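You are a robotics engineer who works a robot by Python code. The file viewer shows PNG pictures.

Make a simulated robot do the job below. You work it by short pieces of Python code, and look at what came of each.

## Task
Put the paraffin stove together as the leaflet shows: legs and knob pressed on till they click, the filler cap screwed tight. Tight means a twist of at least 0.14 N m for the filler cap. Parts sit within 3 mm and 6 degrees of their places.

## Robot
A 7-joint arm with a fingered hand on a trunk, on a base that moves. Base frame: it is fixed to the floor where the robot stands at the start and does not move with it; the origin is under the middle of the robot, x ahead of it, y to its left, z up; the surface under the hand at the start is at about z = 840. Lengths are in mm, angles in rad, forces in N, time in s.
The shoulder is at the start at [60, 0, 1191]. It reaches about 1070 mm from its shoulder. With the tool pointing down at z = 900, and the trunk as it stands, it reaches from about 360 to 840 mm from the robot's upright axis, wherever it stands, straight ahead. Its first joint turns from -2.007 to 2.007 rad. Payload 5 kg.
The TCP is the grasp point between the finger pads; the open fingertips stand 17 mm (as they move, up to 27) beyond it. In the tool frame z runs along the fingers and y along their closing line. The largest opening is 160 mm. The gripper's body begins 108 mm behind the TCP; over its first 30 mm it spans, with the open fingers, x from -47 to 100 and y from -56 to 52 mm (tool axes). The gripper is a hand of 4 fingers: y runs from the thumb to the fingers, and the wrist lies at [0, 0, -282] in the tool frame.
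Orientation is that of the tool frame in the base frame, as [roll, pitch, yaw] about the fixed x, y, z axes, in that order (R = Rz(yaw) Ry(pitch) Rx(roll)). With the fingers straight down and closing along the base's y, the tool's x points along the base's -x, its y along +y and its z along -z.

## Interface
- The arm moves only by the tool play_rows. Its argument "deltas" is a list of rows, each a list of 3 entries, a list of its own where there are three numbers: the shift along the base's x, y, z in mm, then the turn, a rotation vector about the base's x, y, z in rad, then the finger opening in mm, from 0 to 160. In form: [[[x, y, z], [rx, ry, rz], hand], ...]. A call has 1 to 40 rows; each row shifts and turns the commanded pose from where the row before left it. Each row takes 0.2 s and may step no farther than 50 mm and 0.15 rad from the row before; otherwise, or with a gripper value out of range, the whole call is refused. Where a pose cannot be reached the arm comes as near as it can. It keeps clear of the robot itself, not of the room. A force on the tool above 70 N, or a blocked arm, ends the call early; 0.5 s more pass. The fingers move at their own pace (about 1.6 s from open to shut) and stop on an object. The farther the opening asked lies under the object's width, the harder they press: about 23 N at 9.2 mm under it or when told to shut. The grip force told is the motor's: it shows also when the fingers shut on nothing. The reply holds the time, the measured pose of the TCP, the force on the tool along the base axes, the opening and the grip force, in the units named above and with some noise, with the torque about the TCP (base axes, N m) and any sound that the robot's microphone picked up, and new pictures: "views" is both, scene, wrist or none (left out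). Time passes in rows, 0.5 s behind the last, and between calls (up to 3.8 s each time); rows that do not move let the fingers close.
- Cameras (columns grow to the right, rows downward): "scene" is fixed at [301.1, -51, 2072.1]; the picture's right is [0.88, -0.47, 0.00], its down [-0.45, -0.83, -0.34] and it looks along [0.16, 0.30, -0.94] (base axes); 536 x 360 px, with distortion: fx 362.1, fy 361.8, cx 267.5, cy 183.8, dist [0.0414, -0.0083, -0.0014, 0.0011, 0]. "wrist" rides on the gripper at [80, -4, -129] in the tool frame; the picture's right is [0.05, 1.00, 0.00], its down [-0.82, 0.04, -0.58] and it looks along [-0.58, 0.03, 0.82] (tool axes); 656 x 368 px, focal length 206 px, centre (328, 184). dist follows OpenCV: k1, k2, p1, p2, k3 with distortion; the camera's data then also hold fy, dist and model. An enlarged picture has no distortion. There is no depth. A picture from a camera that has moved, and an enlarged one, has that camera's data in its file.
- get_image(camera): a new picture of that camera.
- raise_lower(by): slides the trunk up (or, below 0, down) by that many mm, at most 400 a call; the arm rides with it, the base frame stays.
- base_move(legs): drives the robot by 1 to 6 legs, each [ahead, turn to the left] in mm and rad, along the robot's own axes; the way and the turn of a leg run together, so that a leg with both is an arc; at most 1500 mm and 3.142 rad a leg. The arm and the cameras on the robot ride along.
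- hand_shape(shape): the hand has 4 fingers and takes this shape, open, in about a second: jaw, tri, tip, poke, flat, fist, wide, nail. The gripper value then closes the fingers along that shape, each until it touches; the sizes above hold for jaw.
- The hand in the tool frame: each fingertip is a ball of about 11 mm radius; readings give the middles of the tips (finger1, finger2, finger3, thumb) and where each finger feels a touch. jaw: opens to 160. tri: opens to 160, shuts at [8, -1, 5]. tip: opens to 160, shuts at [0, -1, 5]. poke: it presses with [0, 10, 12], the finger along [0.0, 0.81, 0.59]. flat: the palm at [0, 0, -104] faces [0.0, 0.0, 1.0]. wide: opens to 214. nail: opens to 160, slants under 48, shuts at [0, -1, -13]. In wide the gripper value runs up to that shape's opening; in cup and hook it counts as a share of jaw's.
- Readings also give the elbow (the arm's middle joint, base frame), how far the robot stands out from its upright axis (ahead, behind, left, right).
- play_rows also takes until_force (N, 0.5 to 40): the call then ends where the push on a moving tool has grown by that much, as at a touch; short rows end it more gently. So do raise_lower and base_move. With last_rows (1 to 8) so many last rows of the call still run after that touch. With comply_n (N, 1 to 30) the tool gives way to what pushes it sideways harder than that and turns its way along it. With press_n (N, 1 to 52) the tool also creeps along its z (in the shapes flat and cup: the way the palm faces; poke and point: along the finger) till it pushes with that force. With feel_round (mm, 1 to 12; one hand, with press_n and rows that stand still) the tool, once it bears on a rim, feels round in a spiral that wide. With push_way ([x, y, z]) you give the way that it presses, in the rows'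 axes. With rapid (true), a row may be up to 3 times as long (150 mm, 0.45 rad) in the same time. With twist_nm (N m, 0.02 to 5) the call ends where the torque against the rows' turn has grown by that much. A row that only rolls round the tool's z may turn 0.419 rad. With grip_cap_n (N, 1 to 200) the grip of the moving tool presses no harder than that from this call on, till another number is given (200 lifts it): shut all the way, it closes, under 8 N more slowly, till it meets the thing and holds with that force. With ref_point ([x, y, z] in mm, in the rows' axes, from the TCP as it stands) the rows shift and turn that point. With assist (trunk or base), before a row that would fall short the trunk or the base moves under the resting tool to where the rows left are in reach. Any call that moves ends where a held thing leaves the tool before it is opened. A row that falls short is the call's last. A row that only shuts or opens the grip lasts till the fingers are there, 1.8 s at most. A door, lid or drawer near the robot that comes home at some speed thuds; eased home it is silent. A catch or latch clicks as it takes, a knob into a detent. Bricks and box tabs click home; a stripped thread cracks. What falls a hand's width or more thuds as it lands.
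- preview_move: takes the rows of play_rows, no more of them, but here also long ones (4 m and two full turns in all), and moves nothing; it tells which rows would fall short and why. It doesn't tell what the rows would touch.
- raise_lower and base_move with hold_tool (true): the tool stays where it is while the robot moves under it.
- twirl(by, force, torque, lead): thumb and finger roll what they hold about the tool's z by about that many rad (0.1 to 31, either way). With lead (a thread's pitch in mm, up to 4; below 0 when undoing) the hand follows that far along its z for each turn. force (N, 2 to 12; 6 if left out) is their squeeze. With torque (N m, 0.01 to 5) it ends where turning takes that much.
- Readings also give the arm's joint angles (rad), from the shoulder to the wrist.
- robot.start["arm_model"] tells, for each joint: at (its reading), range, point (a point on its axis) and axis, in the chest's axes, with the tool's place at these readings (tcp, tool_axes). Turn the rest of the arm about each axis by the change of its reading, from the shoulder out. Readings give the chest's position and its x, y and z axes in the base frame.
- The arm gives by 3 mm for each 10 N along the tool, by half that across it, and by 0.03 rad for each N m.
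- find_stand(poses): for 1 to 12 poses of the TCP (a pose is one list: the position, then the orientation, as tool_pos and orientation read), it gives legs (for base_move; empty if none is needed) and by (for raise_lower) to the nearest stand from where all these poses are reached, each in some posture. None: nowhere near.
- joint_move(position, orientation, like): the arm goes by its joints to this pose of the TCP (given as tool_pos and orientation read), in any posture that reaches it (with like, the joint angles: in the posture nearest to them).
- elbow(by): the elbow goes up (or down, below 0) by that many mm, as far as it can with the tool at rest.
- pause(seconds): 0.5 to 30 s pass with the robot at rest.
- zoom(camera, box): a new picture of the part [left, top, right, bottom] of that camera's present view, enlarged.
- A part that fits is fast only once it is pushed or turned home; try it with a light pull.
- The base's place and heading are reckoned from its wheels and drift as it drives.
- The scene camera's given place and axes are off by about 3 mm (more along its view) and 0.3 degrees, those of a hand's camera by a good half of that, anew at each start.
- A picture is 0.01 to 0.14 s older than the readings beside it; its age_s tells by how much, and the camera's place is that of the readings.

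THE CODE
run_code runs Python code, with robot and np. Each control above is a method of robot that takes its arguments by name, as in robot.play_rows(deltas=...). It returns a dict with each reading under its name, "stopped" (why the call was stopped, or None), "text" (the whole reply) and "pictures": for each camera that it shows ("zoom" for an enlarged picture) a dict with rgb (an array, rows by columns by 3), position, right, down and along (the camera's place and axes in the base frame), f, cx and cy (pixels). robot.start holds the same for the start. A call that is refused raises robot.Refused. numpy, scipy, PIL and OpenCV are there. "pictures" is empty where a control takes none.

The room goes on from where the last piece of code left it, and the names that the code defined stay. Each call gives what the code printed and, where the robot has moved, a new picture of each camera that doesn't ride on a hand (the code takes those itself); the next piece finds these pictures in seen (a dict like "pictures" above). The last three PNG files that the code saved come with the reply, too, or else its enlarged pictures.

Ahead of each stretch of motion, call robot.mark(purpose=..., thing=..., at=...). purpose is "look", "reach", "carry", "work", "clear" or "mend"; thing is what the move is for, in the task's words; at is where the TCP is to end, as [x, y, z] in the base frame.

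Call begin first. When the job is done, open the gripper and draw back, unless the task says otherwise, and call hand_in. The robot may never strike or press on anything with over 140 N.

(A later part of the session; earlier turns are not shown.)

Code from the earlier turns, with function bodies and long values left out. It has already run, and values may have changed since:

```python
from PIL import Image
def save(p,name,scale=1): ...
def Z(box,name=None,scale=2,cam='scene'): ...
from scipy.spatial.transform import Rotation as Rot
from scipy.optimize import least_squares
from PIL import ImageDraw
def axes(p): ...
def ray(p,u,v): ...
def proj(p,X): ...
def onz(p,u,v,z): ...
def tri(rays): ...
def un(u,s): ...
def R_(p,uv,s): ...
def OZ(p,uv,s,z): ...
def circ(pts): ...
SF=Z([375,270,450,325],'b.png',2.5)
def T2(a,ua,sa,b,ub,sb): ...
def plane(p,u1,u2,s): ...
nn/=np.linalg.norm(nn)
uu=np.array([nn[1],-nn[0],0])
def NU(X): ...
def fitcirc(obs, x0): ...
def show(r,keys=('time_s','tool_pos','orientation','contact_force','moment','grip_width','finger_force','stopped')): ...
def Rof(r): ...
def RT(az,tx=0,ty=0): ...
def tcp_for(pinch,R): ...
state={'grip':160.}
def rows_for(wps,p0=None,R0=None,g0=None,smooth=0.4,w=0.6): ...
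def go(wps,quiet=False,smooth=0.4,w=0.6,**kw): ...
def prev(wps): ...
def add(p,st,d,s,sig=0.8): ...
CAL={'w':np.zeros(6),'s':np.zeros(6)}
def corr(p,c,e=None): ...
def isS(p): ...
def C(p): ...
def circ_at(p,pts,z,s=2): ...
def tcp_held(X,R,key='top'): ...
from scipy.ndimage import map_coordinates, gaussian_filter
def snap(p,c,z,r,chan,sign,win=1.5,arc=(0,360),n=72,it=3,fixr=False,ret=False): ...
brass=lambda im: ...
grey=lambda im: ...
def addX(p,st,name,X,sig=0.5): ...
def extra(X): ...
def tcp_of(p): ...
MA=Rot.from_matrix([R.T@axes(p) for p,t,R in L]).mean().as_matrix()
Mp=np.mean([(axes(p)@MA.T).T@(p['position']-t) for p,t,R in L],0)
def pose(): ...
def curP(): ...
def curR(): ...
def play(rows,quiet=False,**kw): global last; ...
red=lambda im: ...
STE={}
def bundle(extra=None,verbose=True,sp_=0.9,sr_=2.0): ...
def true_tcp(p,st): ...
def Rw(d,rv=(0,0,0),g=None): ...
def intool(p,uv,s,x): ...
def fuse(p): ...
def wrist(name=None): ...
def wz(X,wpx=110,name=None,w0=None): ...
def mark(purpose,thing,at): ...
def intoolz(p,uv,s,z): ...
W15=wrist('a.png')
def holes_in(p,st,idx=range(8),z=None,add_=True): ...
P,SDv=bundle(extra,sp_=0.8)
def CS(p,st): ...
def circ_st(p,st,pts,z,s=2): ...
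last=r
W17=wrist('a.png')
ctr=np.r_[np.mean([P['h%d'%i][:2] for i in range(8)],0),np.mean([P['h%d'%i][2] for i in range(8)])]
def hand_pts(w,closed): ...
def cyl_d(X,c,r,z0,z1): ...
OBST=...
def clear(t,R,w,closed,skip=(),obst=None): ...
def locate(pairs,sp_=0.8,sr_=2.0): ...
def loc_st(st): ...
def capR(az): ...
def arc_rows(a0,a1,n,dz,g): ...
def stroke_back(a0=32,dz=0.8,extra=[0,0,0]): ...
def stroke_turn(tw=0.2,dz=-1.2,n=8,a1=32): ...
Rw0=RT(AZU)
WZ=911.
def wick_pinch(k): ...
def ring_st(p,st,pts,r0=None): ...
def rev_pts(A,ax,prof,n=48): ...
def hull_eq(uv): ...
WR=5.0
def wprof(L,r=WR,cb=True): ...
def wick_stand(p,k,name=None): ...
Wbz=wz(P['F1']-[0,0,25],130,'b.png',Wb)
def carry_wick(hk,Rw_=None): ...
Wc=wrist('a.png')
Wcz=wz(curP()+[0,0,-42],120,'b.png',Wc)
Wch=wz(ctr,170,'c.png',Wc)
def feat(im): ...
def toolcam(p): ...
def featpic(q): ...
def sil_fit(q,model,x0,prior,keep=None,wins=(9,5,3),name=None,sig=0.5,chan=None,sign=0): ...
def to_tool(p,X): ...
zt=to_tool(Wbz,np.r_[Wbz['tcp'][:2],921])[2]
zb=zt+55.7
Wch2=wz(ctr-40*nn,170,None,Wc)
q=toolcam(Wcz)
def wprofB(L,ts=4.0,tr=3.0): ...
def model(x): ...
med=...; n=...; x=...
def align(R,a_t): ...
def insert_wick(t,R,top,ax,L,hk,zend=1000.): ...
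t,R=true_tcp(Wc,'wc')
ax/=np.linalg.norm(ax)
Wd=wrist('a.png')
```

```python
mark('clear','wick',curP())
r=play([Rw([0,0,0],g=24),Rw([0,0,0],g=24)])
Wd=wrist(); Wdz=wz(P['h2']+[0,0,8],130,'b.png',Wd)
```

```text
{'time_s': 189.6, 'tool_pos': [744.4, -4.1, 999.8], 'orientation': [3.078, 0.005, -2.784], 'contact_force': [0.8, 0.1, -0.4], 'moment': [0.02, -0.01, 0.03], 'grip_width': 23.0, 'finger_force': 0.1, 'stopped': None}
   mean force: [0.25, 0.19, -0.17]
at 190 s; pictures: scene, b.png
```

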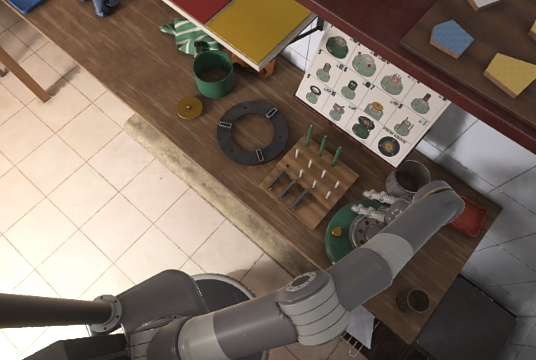

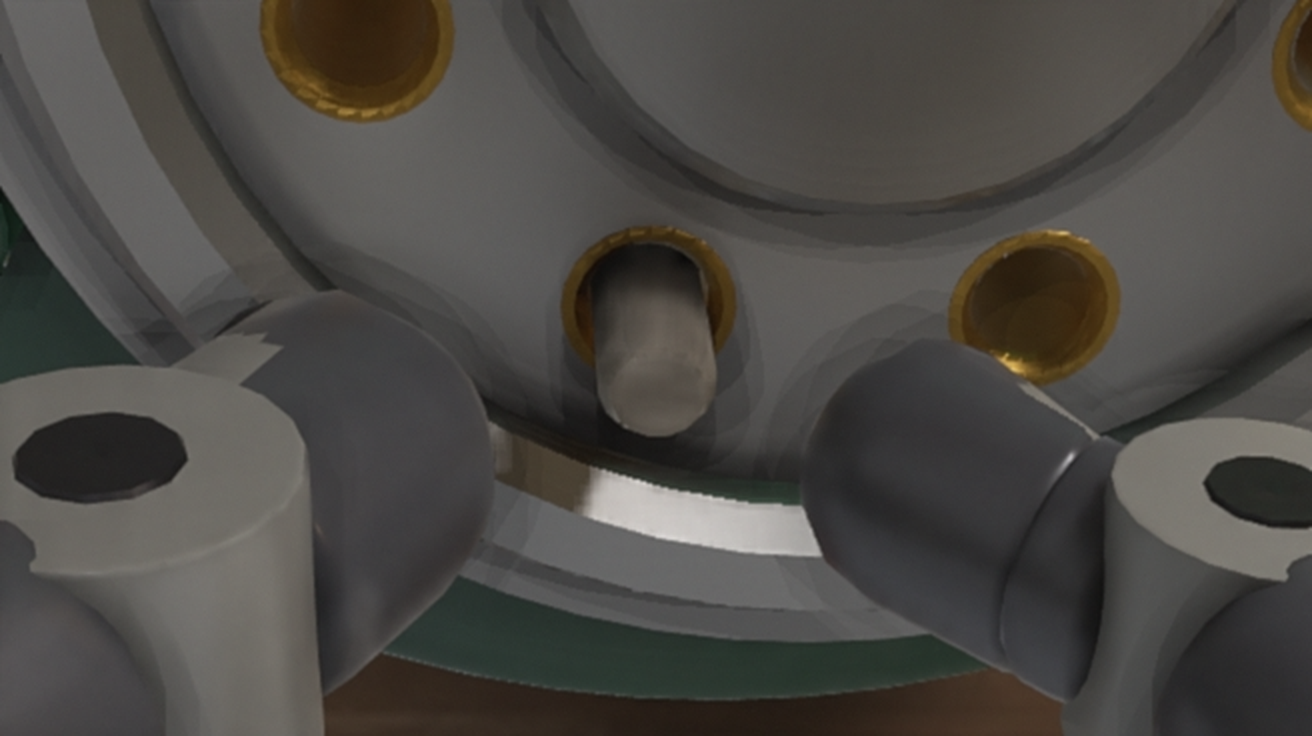

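```python
Wdh=wz(ctr,190,None,Wd); holes_in(Wdh,'wd',[0,1,3,4,7]); loc_st('wd')
o,d=R_(CS(Wdz,'wd'),(657,396),2); s=np.linalg.lstsq(d[:2,None],P['h2'][:2]-o[:2],rcond=None)[0][0]; print('top',o+s*d)
def reach_wick(k):
    p0=curP(); tgt=tcp_for(wick_pinch(k)+[0,0,32],Rw0); d=tgt-p0; d[2]=0; dn=d/np.linalg.norm(d)
    mark('reach','wick',tcp_for(wick_pinch(k),Rw0))
    return go([(p0+[0,0,22],None,24,120),(np.r_[(p0+0.3*d)[:2]-25*nn[:2],1030],Rw0,24,230),(np.r_[(tgt-45*dn)[:2]-25*nn[:2],1000],Rw0,24,230),(tgt+[0,0,18],Rw0,24,170),(tgt,Rw0,24,90)],quiet=True)
def path_clear(wps,w,closed,skip=()):
    rows=rows_for(wps); t=curP();R=curR(); best=(1e9,)
    for d,rv,g in rows:
        for f in (0.5,0.5):
            t=t+np.array(d)*f; R=Rot.from_rotvec(np.array(rv)*f).as_matrix()@R; c=clear(t,R,w,closed,skip)
            if c[0]<best[0]: best=c+(np.round(t),)
    return best
OBST.pop('F1')
for k in ('B1','F2','B2','F3','B3','F4','B4'):
    p0=curP(); tgt=tcp_for(wick_pinch(k)+[0,0,32],Rw0); d=tgt-p0; d[2]=0; dn=d/np.linalg.norm(d)
    print(k,path_clear([(p0+[0,0,22],None,24,120),(np.r_[(p0+0.3*d)[:2]-25*nn[:2],1030],Rw0,24,230),(np.r_[(tgt-45*dn)[:2]-25*nn[:2],1000],Rw0,24,230),(tgt+[0,0,18],Rw0,24,170),(tgt,Rw0,24,90),(tgt-[0,0,32],Rw0,24,90)],24,False,skip=('rim',k)),clear(tgt-[0,0,32],Rw0,8,True,skip=(k,)))
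```

```text
0 [-1.32 -1.07] 7.64 0.04 72 True
1 [-1.43 -1.08] 7.62 0.03 53 True
3 [-1.59 -0.97] 7.63 0.03 72 True
4 [-1.39 -0.86] 7.61 0.05 72 True
7 [-1.3  -0.96] 7.65 0.03 72 True
wd 5 [ 1.12  0.77  0.29  0.41 -1.46  0.97] [0.34 0.32 0.23 1.82 1.95 1.04]
top [746.3   -0.51 980.61]
B1 (10.0, 'B2', array([652., 382., 916.])) (13.4, 'L1')
F2 (10.0, 'F3', array([626., 308., 916.])) (14.7, 'F3')
B2 (7.9, 'B1', array([674., 326., 916.])) (9.1, 'L1')
F3 (4.3, 'B1', array([647., 252., 916.])) (13.9, 'B1')
B3 (7.3, 'B2', array([694., 270., 916.])) (10.1, 'L2')
F4 (5.4, 'B2', array([668., 196., 916.])) (13.9, 'F3')
B4 (3.8, 'F2', array([715., 213., 916.])) (9.9, 'L3')
at 190 s; pictures: 218_zoom.png
```

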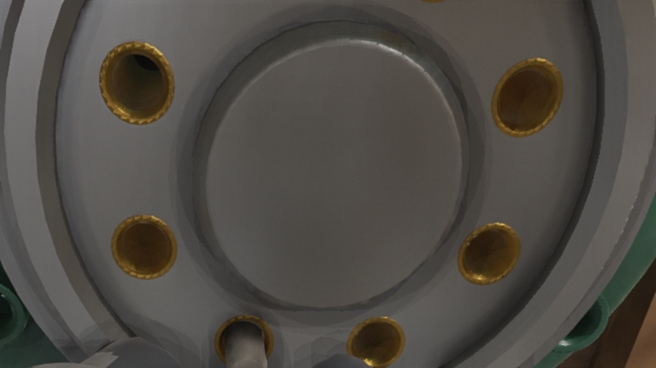

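```python
STN=[100]; filled={2}
def loc_burner(W,idx=None,verbose=False):
    STN[0]+=1; st='w%d'%STN[0]; pr=[]
    pics=[wz(ctr+25*W['R'][:,0],200,None,W),wz(ctr-25*W['R'][:,0],200,None,W)]
    for i in (idx if idx is not None else range(8)):
        X=P['h%d'%i]
        for p in pics:
            u,v=proj(C(p),X)[0]
            if not(35<v<333 and 35<u<621): continue
            try: c_,rr,e,n=snap(p,X,X[2],7.62,brass,-1,win=2.6,it=4,fixr=True)
            except Exception: continue
            if e<0.12 and n>=40:
                uv=proj(C(p),np.r_[c_,X[2]])[0]; pr.append((p,X,uv,0.4 if n>65 else 0.8))
                if verbose: print(i,c_-X[:2],e,n)
                break
    e,sd=locate(pr); STE[st]=e
    rs=[np.linalg.norm(proj(corr(p,CAL['w'],e),X)[0]-uv) for p,X,uv,sg in pr]
    print(' located by',len(pr),'holes',e[:3],'max res px',round(max(rs),2)); return st,len(pr),max(rs)
def wick_inhand(W,zt,name=None):
    p=wz(W['tcp']+W['R']@[0,0,28],130,None,W); q=toolcam(p); v1=proj(q,[0,0,21.])[0][1]; v2=proj(q,[0,1,zt])[0][1]+4
    def model(x):
        ax=np.array([x[3]/70,x[4]/70,1]); ax/=np.linalg.norm(ax); return rev_pts(x[:3],ax,wprofB(76.))
    best=None
    for ty in (-3.5,0,-7):
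        x,med,n=sil_fit(q,model,[-0.8,1.5,zt,0,ty],lambda x:np.r_[(x[2]-zt)/0.7,(x[0]+0.5)/1.0,x[3]/5],keep=lambda uv:(uv[1]<v1 or uv[1]>v2),wins=(14,7,3),name=name)
        if med<0.45: break
    return x,med,n
def pick_wick(k):
    reach_wick(k); W=wrist(); p=wz(P[k]-[0,0,15],130,None,W); x,med,n=wick_stand(p,k,'a.png'); print(k,'stand',x,round(med,2),n,'map',P[k][:2])
    assert med<0.5 and np.linalg.norm(x[:2]-P[k][:2])<3.5
    pw=np.r_[x[:2]+0.18*(x[2:4]-x[:2]),WZ]+0.5*nn+0.8*uu
    r=go([(tcp_for(pw,Rw0),Rw0,None,60)],until_force=3,quiet=True); assert not r['stopped']
    r=play([Rw([0,0,0],g=0),Rw([0,0,0],g=0)],quiet=True); print(' grip',r['grip_width'],r['finger_force'],r.get('touch'),r['contact_force'])
    assert 4<r['grip_width']<11 and not r['stopped']
    OBST.pop(k,None); return curP()[2]-921
def place_wick(i,zt):
    hk='h%d'%i; r=carry_wick(hk); assert not r['stopped'] and 4<r['grip_width']<11
    W=wrist(); x,med,n=wick_inhand(W,zt,'b.png'); print(' in hand',x,round(med,2),n); assert med<0.6
    st,nh,rs=loc_burner(W); assert nh>=2 and rs<2
    t,R=true_tcp(W,st); ax=np.array([x[3]/70,x[4]/70,1]); ax/=np.linalg.norm(ax)
    r=insert_wick(t,R,x[:3],ax,76.,hk,zend=1009+x[2]); assert not r['stopped']
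    mark('clear','wick',curP()); play([Rw([0,0,0],g=24),Rw([0,0,0],g=24)],quiet=True); filled.add(i)
    p=wz(P[hk]+[0,0,8],130,'c.png')
    I=Image.open('c.png'); D=ImageDraw.Draw(I); a=np.linspace(0,6.3,40); uv=proj(C(p),P[hk]*[1,1,0]+np.c_[3.6*np.cos(a),3.6*np.sin(a),np.full(40,980.6)])*2+.5; D.line([tuple(u) for u in uv],fill=(255,0,0)); I.save('c.png')
zt=pick_wick('B1'); place_wick(1,zt)
```

```text
B1 stand [651.36 380.76 651.06 380.61   5.04] 0.04 193 map [652.04 381.74]
 grip 7.5 10.2 [None, [0.2, 5.4, 5.2], None, [-0.5, -5.1, 4.3]] [0.3, -0.3, -0.3]
 in hand [-0.13  0.64 -5.87  0.17 -2.56] 0.25 251
 located by 8 holes [0.5  0.23 0.13] max res px 0.28
tip now [ 2.33 -1.67 20.15] tcp [ 733.83   31.3  1038.85]
{'time_s': 202.8, 'tool_pos': [730.5, 29.1, 1003.2], 'orientation': [3.104, 0.002, -2.784], 'contact_force': [0.4, -0.2, -0.4], 'moment': [0.0, 0.02, 0.0], 'grip_width': 7.5, 'finger_force': 10.7, 'stopped': None}
   touch: [-, [0.2, 4.9, 5.3], -, [0.6, -5.2, 4.7]]
at 204 s; pictures: scene, a.png, b.png, c.png
```

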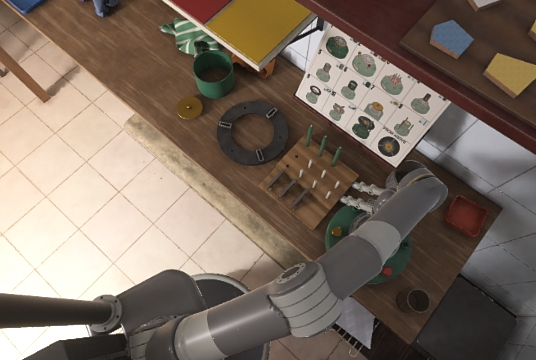

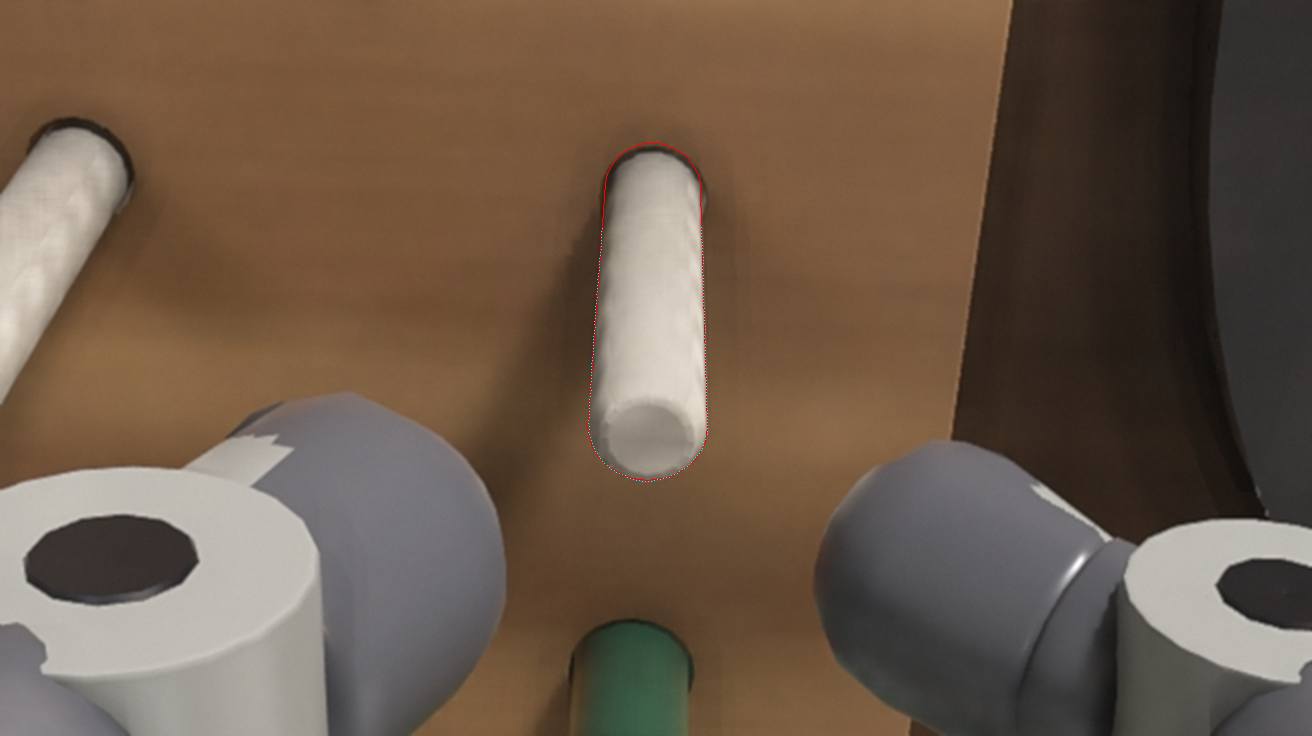

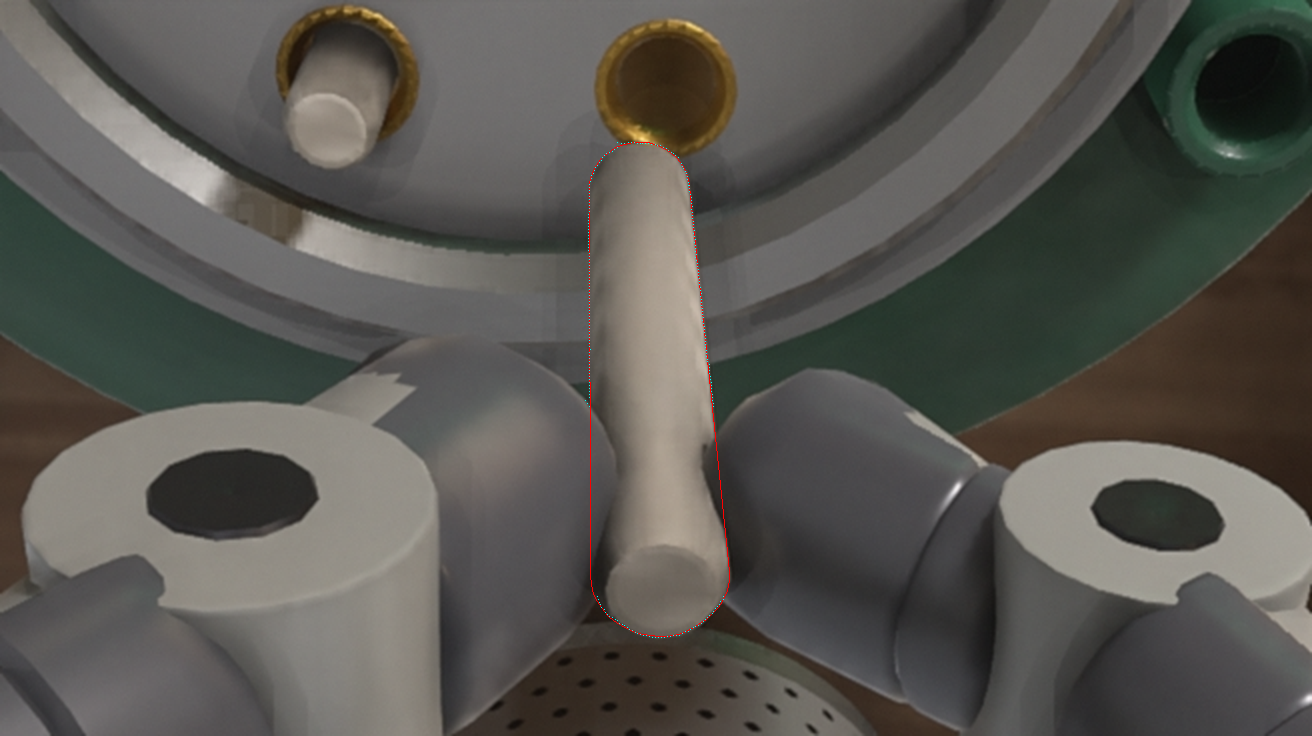

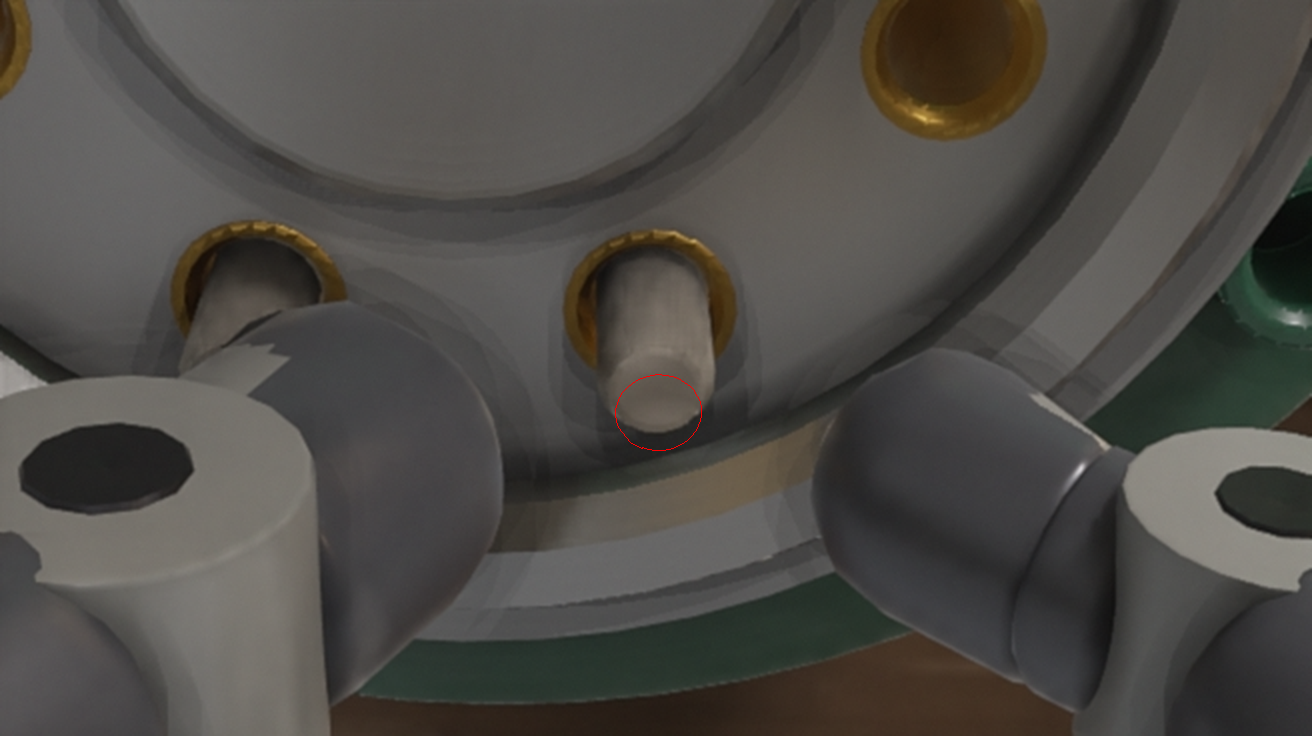

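```python
for k,i in (('F2',3),('B2',0),('F3',4)):
    zt=pick_wick(k); place_wick(i,zt)
wz(ctr,260,'a.png')
```

```text
F2 stand [626.42 308.34 626.29 308.24   5.06] 0.01 196 map [626.43 308.17]
 grip 6.8 9.5 [None, [0.3, 4.4, 5.6], None, [0.9, -6.4, 4.3]] [0.1, 0.7, -0.7]
 in hand [-0.3   0.28 -5.67  0.5  -2.02] 0.23 253
 located by 8 holes [ 0.74  0.13 -0.1 ] max res px 0.37
tip now [-0.21 -0.93 17.72] tcp [ 732.09  -32.05 1039.05]
{'time_s': 217.1, 'tool_pos': [732.4, -33.6, 1003.2], 'orientation': [3.113, 0.002, -2.781], 'contact_force': [-0.8, 1.6, 0.2], 'moment': [-0.01, 0.0, 0.0], 'grip_width': 6.5, 'finger_force': 9.9, 'stopped': None}
   touch: [-, [0.1, 4.8, 5.7], -, [-0.8, -5.6, 4.9]]
B2 stand [673.   324.58 672.68 324.52   5.05] 0.02 193 map [673.76 325.6 ]
 grip 5.5 10.0 [None, [0.9, 3.3, 6.3], None, [-1.1, -6.3, 4.4]] [0.3, 0.5, 0.2]
 in hand [-0.6  -0.63 -4.31  0.85 -0.84] 0.23 259
 located by 8 holes [ 0.32 -0.01 -0.9 ] max res px 0.47
tip now [ 1.67 -2.03 17.22] tcp [ 701.53   46.17 1040.43]
{'time_s': 231.3, 'tool_pos': [700.4, 46.2, 1005.5], 'orientation': [3.135, 0.008, -2.785], 'contact_force': [-1.1, 0.5, 0.6], 'moment': [0.01, -0.01, 0.02], 'grip_width': 5.2, 'finger_force': 10.0, 'stopped': None}
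   touch: [-, [0.2, 4.2, 5.5], -, [-1.1, -5.5, 3.7]]
F3 stand [646.56 250.71 646.32 250.6    5.02] 0.02 194 map [647.31 251.79]
 grip 7.3 10.3 [None, [0.8, 4.9, 5.6], None, [-0.5, -5.4, 2.8]] [-0.1, 0.2, 0.0]
 in hand [-0.44  0.58 -4.    0.73 -0.27] 0.27 260
 located by 5 holes [ 0.3  -0.13 -0.7 ] max res px 0.29
tip now [-2.01 -0.36 15.84] tcp [ 699.83  -44.91 1040.76]
{'time_s': 244.9, 'tool_pos': [698.3, -44.7, 1004.8], 'orientation': [3.135, 0.001, -2.782], 'contact_force': [0.4, 0.2, 0.4], 'moment': [-0.03, 0.0, 0.02], 'grip_width': 7.2, 'finger_force': 10.6, 'stopped': None}
   touch: [-, [0.3, 4.4, 6.4], -, [0.2, -5.3, 4.4]]
at 247 s; pictures: scene, b.png, c.png, a.png
```

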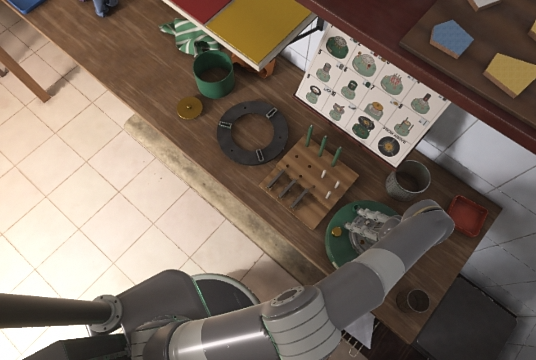

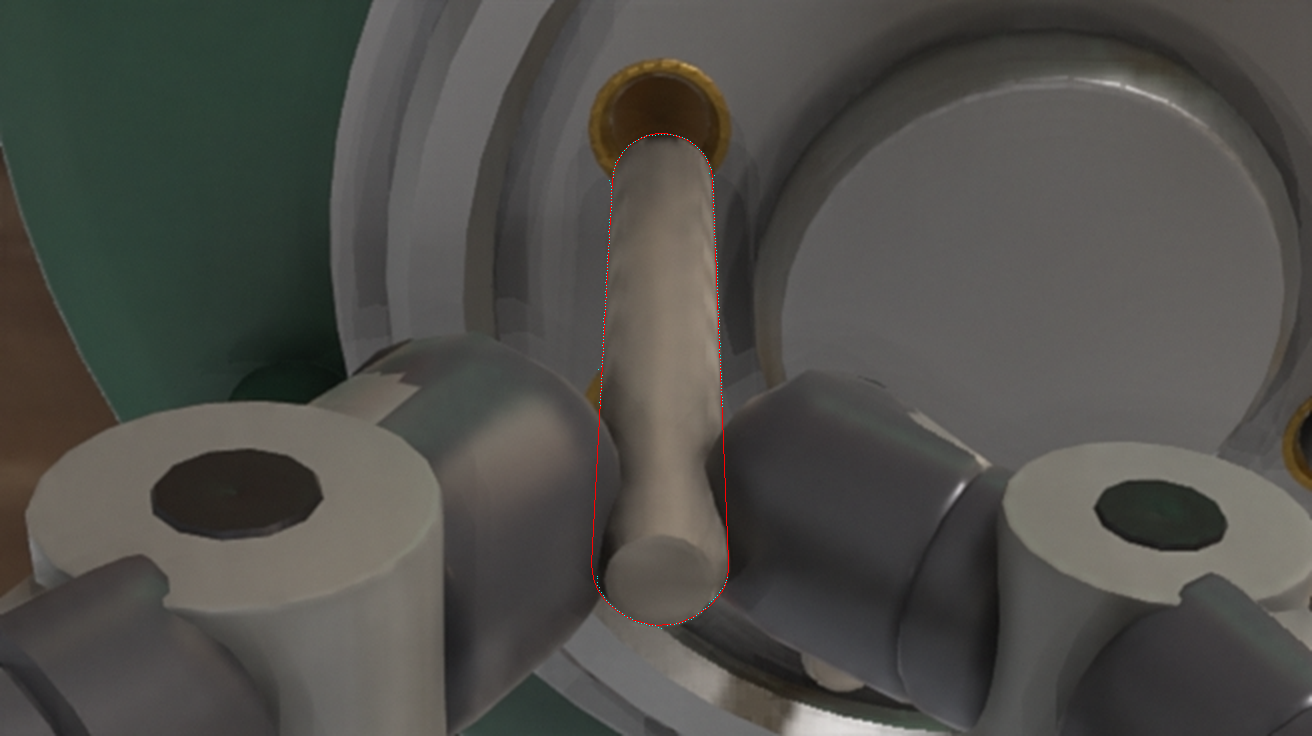

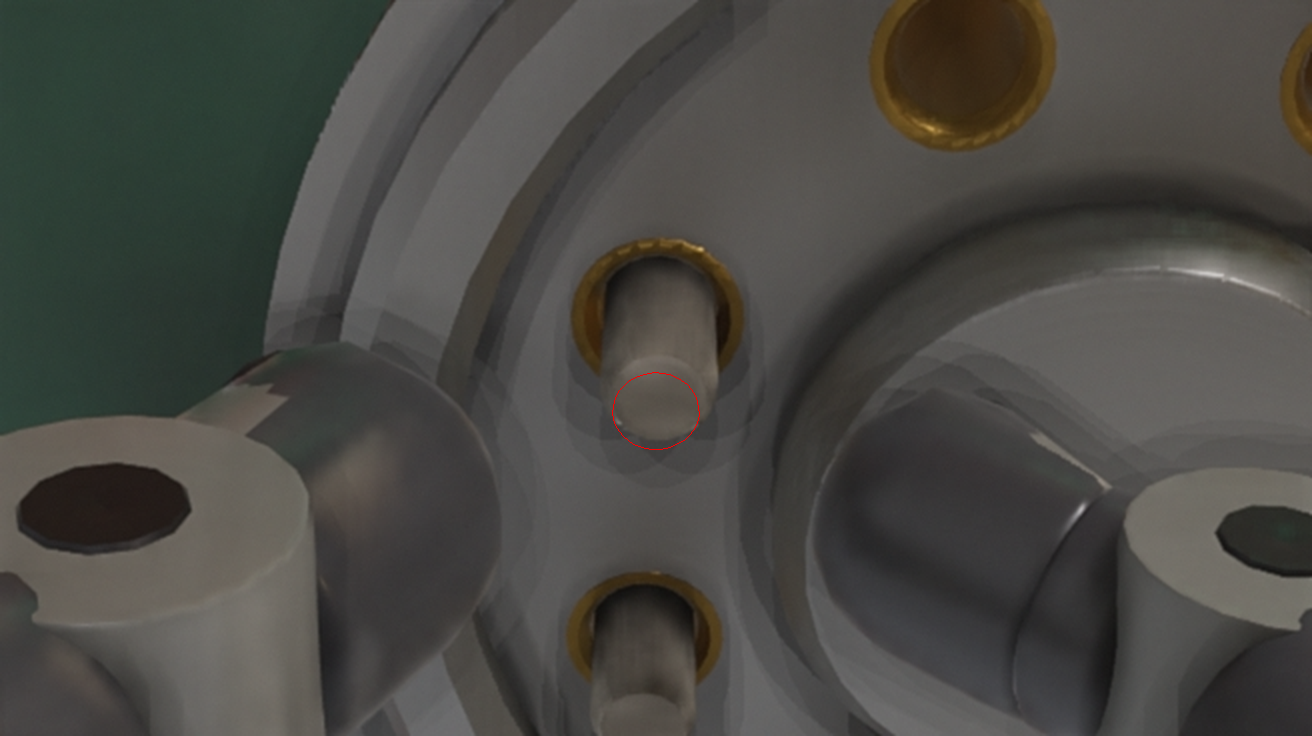

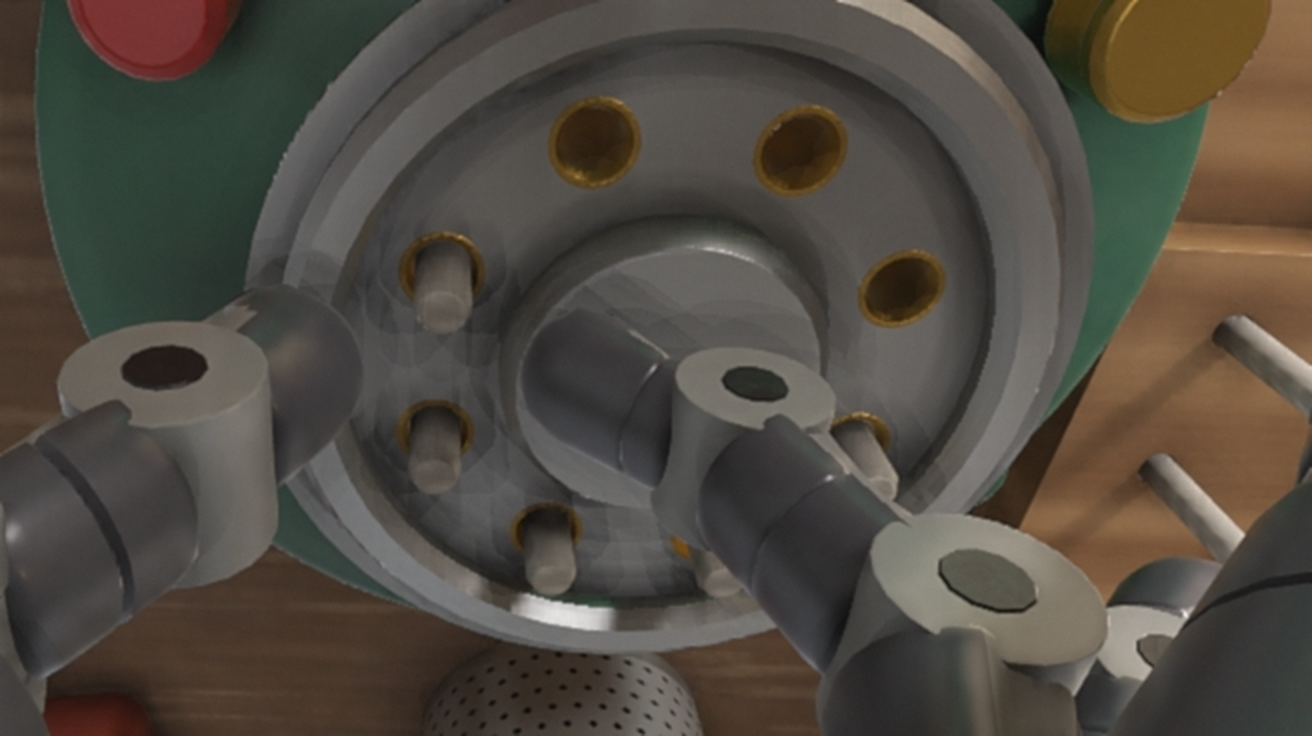

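```python
for k,i in (('B3',7),('F4',5),('B4',6)):
    zt=pick_wick(k); place_wick(i,zt)
wz(ctr,260,'a.png')
```

```text
B3 stand [694.49 268.01 694.17 267.9    5.07] 0.22 203 map [693.59 269.53]
 grip 7.9 10.0 [None, [-0.6, 3.1, 5.9], None, [-1.1, -6.8, 2.5]] [-1.1, 0.4, 1.1]
 in hand [-0.54 -0.51 -4.89  0.13 -1.8 ] 0.24 248
 located by 5 holes [-0.48  0.29 -0.04] max res px 0.37
tip now [ 2.82 -2.96 15.92] tcp [ 669.44   33.74 1039.86]
{'time_s': 258.5, 'tool_pos': [667.7, 32.4, 1004.5], 'orientation': [3.119, 0.002, -2.784], 'contact_force': [0.1, 0.6, -0.4], 'moment': [0.0, -0.02, -0.01], 'grip_width': 6.9, 'finger_force': 9.8, 'stopped': None}
   touch: [-, [-0.5, 4.6, 6.7], -, [-0.6, -6.1, 3.8]]
F4 stand [667.16 194.52 667.06 194.48   5.02] 0.01 190 map [667.86 195.63]
 grip 4.8 10.0 [None, [-0.1, 4.1, 6.6], None, [0.1, -5.7, 3.8]] [-0.7, -0.2, -0.2]
 in hand [ 0.18  0.09 -4.63  0.32 -1.98] 0.23 253
 located by 5 holes [ 0.22  0.33 -0.12] max res px 0.23
tip now [-0.12 -3.04 17.18] tcp [ 668.71  -30.15 1040.14]
{'time_s': 271.9, 'tool_pos': [668.5, -29.2, 1004.5], 'orientation': [3.119, 0.005, -2.785], 'contact_force': [-0.1, -0.2, 0.2], 'moment': [-0.01, 0.02, 0.01], 'grip_width': 4.3, 'finger_force': 10.0, 'stopped': None}
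   touch: [-, [0.3, 4.5, 6.3], -, [0.6, -5.8, 4.4]]
B4 stand [715.09 212.37 714.67 212.18   5.04] 0.03 201 map [714.52 213.07]
 grip 7.4 10.1 [None, [0.5, 4.8, 6.2], None, [2.1, -5.4, 3.9]] [0.1, 0.5, 0.1]
 in hand [ 0.26  0.84 -4.01  0.49 -2.61] 0.27 260
 located by 5 holes [0.16 0.59 0.01] max res px 0.22
tip now [ 1.27 -3.11 17.37] tcp [ 656.69    1.31 1040.71]
{'time_s': 285.5, 'tool_pos': [657.2, 1.4, 1001.7], 'orientation': [3.103, 0.001, -2.785], 'contact_force': [0.1, -0.9, -0.3], 'moment': [0.01, 0.02, 0.01], 'grip_width': 7.3, 'finger_force': 9.5, 'stopped': None}
   touch: [-, [1.6, 4.7, 4.9], -, [1.1, -4.7, 4.1]]
at 287 s; pictures: scene, b.png, c.png, a.png
```

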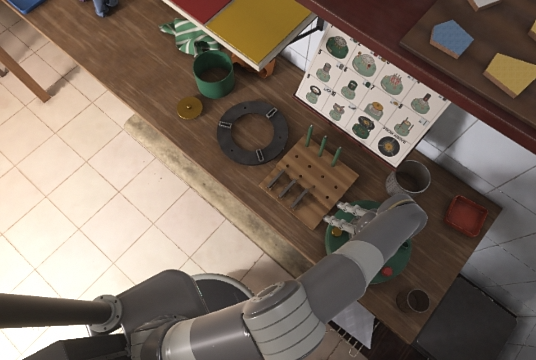

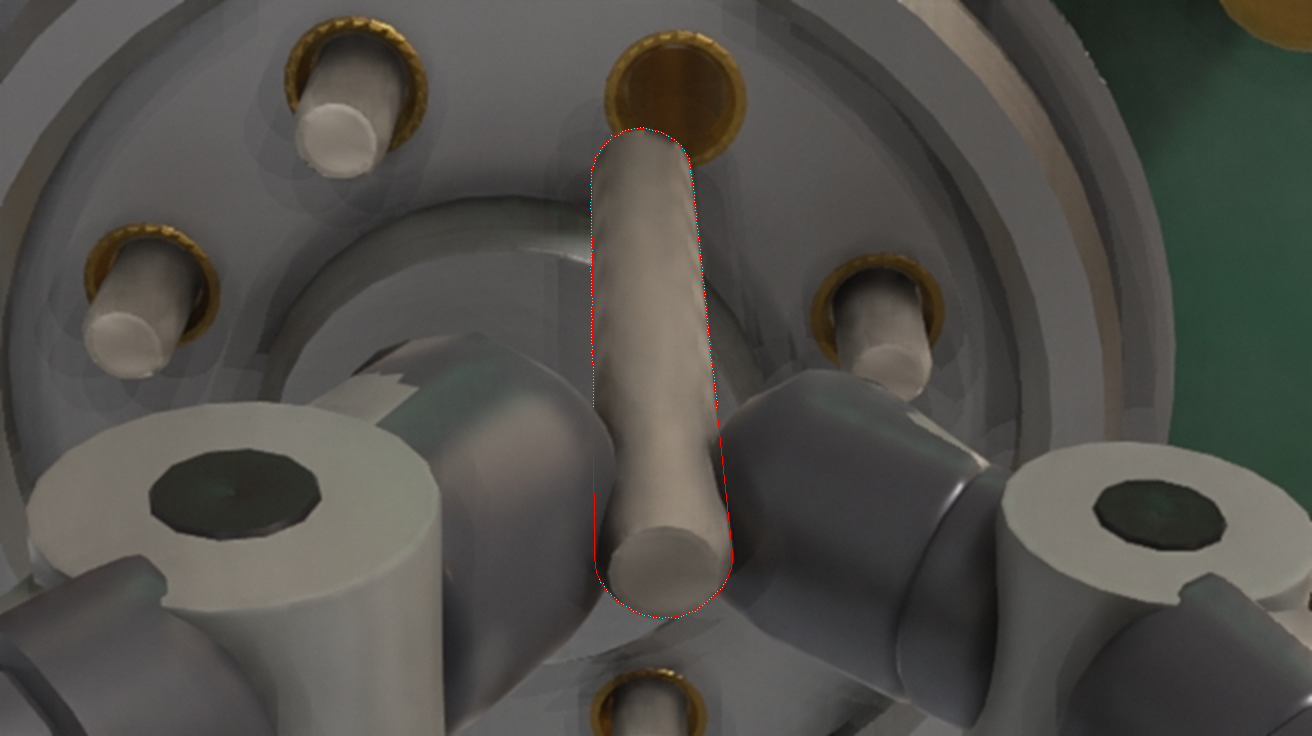

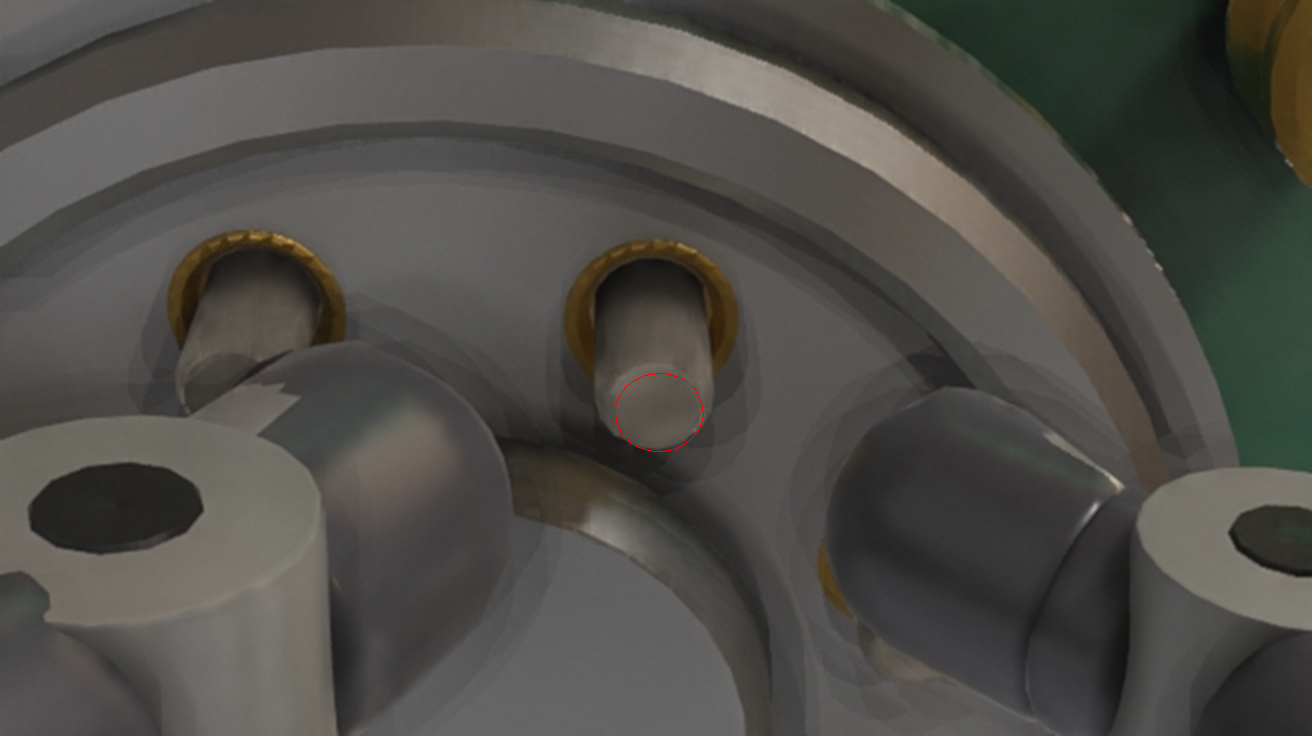

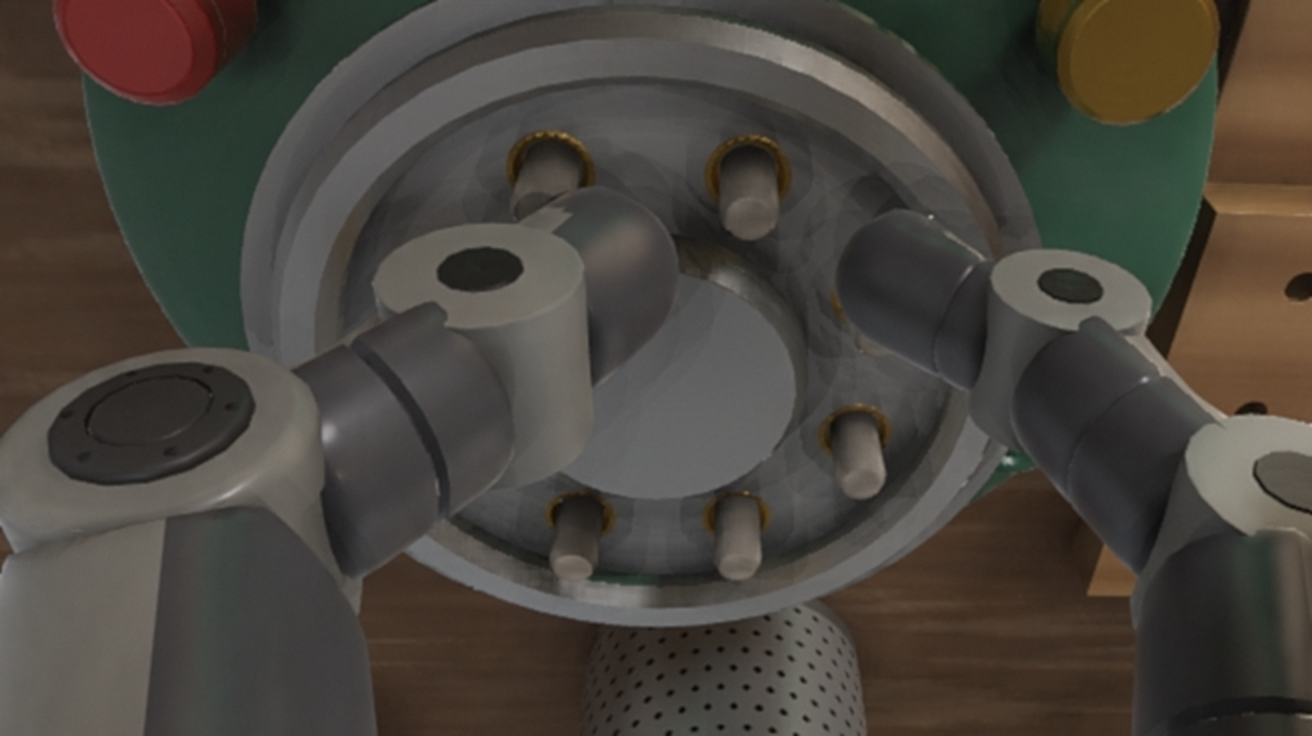

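```python
for p,uv in ((W15,(455,140)),(W15,(378,275)),(W17,(285,205)),(W17,(215,210))): print(NU(OZ(C(p),uv,2,0)))
print('worktop',[ (np.round(NU(x)),e) for x,e in [tri([R_(C(W15),(85,275),2),R_(C(W17),(312,495),2)]),tri([R_(C(W15),(37,298),2),R_(C(W17),(295,525),2)])]])
SF2=Z([385,275,445,325],'a.png',2.5)
top=[(745,301),(860,337),(935,425),(958,520),(920,630),(800,690),(680,650),(600,540),(590,430),(650,330)]
bot=[(407,490),(420,570),(470,645),(540,687),(425,410),(470,365)]
print(circ_at(SF,bot,841,2.5),[circ_at(SF,top,z,2.5) for z in (938,941)])
print(snap(SF2,[714,-220],940,33.8,grey,-1,win=2))
print(last['joint angles'],last['elbow'])
```

```text
[290.51 507.66   0.  ]
[294.52 967.24   0.  ]
[-257.01  513.17    0.  ]
[-430.77  561.19    0.  ]
worktop [(array([308., 492., 793.]), [2.14, 2.14]), (array([303., 509., 817.]), [1.66, 1.66])]
(array([ 713.41, -219.94]), np.float64(34.038640312752854), np.float64(0.25270931209272623)) [(array([ 714.38, -219.95]), np.float64(33.829091012837566), np.float64(0.21167571198636007)), (array([ 713.28, -219.5 ]), np.float64(33.73943581469706), np.float64(0.2111147206226362))]
(array([ 713.47, -219.8 ]), np.float64(33.61428282523989), 0.10038510799137157, 72)
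[0.321, 0.66, 0.431, 1.576, -0.581, 1.145, -2.056] [318.8, -69.2, 1473.7]
at 287 s; pictures: a.png
```

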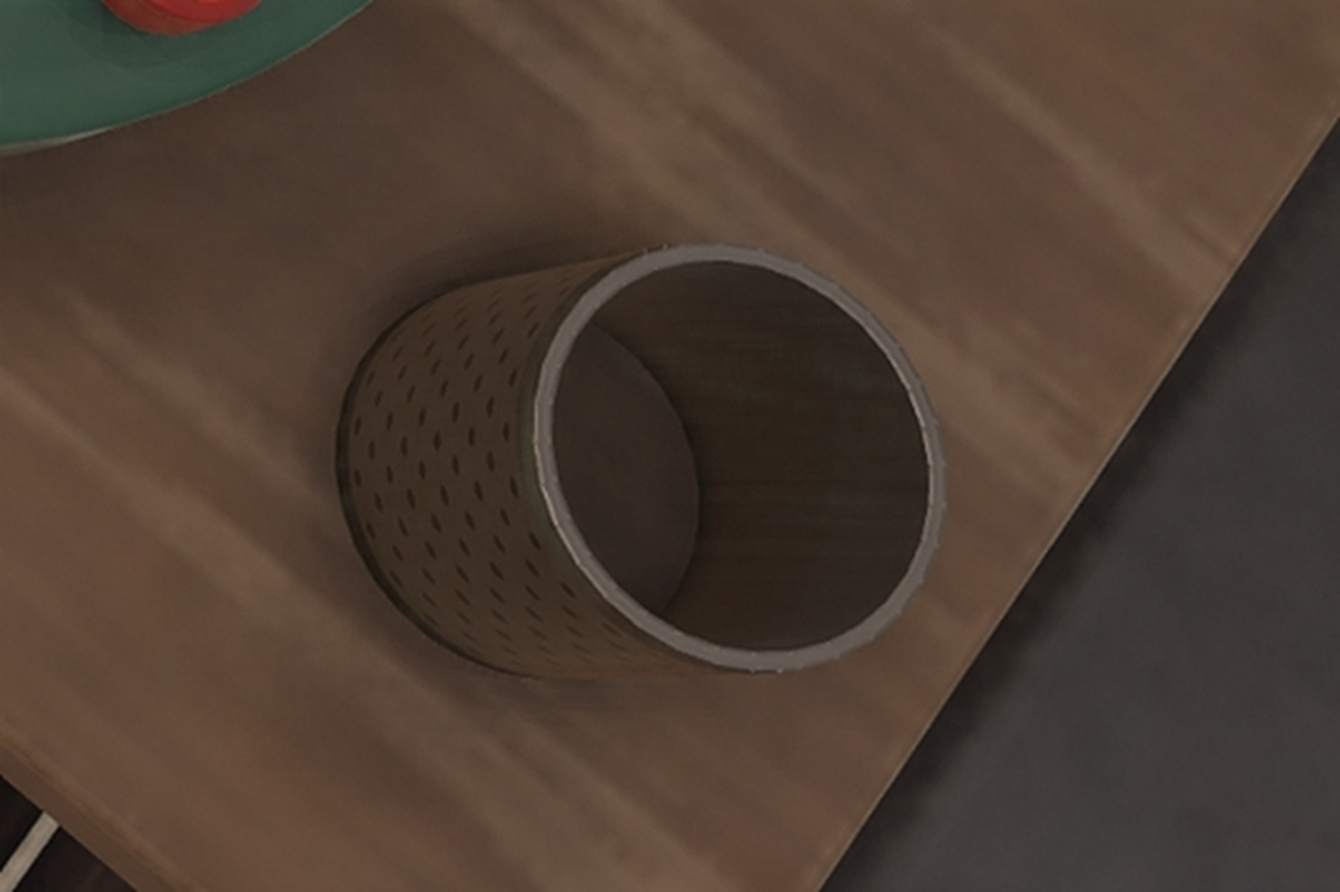

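```python
IS=np.array([713.4,-219.8,940.]); p0=curP()
mark('reach','inner sleeve',IS-[0,0,15])
r=go([(p0+[0,0,22],None,24,120),(np.array([690,-110,1030.]),Rw0,84,220),(IS+[0,0,70],Rw0,84,200),(IS+[0,0,42],Rw0,84,100)],grip_cap_n=15)
r=robot.hand_shape(shape='jaw'); last=r; state['pose']=None; state['grip']=160.; show(r)
We=wrist('a.png'); Wez=wz(IS-[0,0,35],220,'b.png',We); SB1=Z([335,200,425,260],'c.png',2.5)
```

```text
{'time_s': 289.5, 'tool_pos': [711.4, -221.2, 983.6], 'orientation': [-3.138, 0.002, -2.778], 'contact_force': [-0.5, 0.0, -0.2], 'moment': [-0.02, -0.01, 0.01], 'grip_width': 83.3, 'finger_force': 0.1, 'stopped': None}
{'time_s': 290.4, 'tool_pos': [711.5, -221.0, 983.6], 'orientation': [-3.139, 0.002, -2.78], 'contact_force': [0.3, 0.1, 0.4], 'moment': [-0.02, 0.0, 0.03], 'grip_width': 159.9, 'finger_force': 0.0, 'stopped': None}
at 290 s; pictures: scene, a.png, b.png, c.png
```

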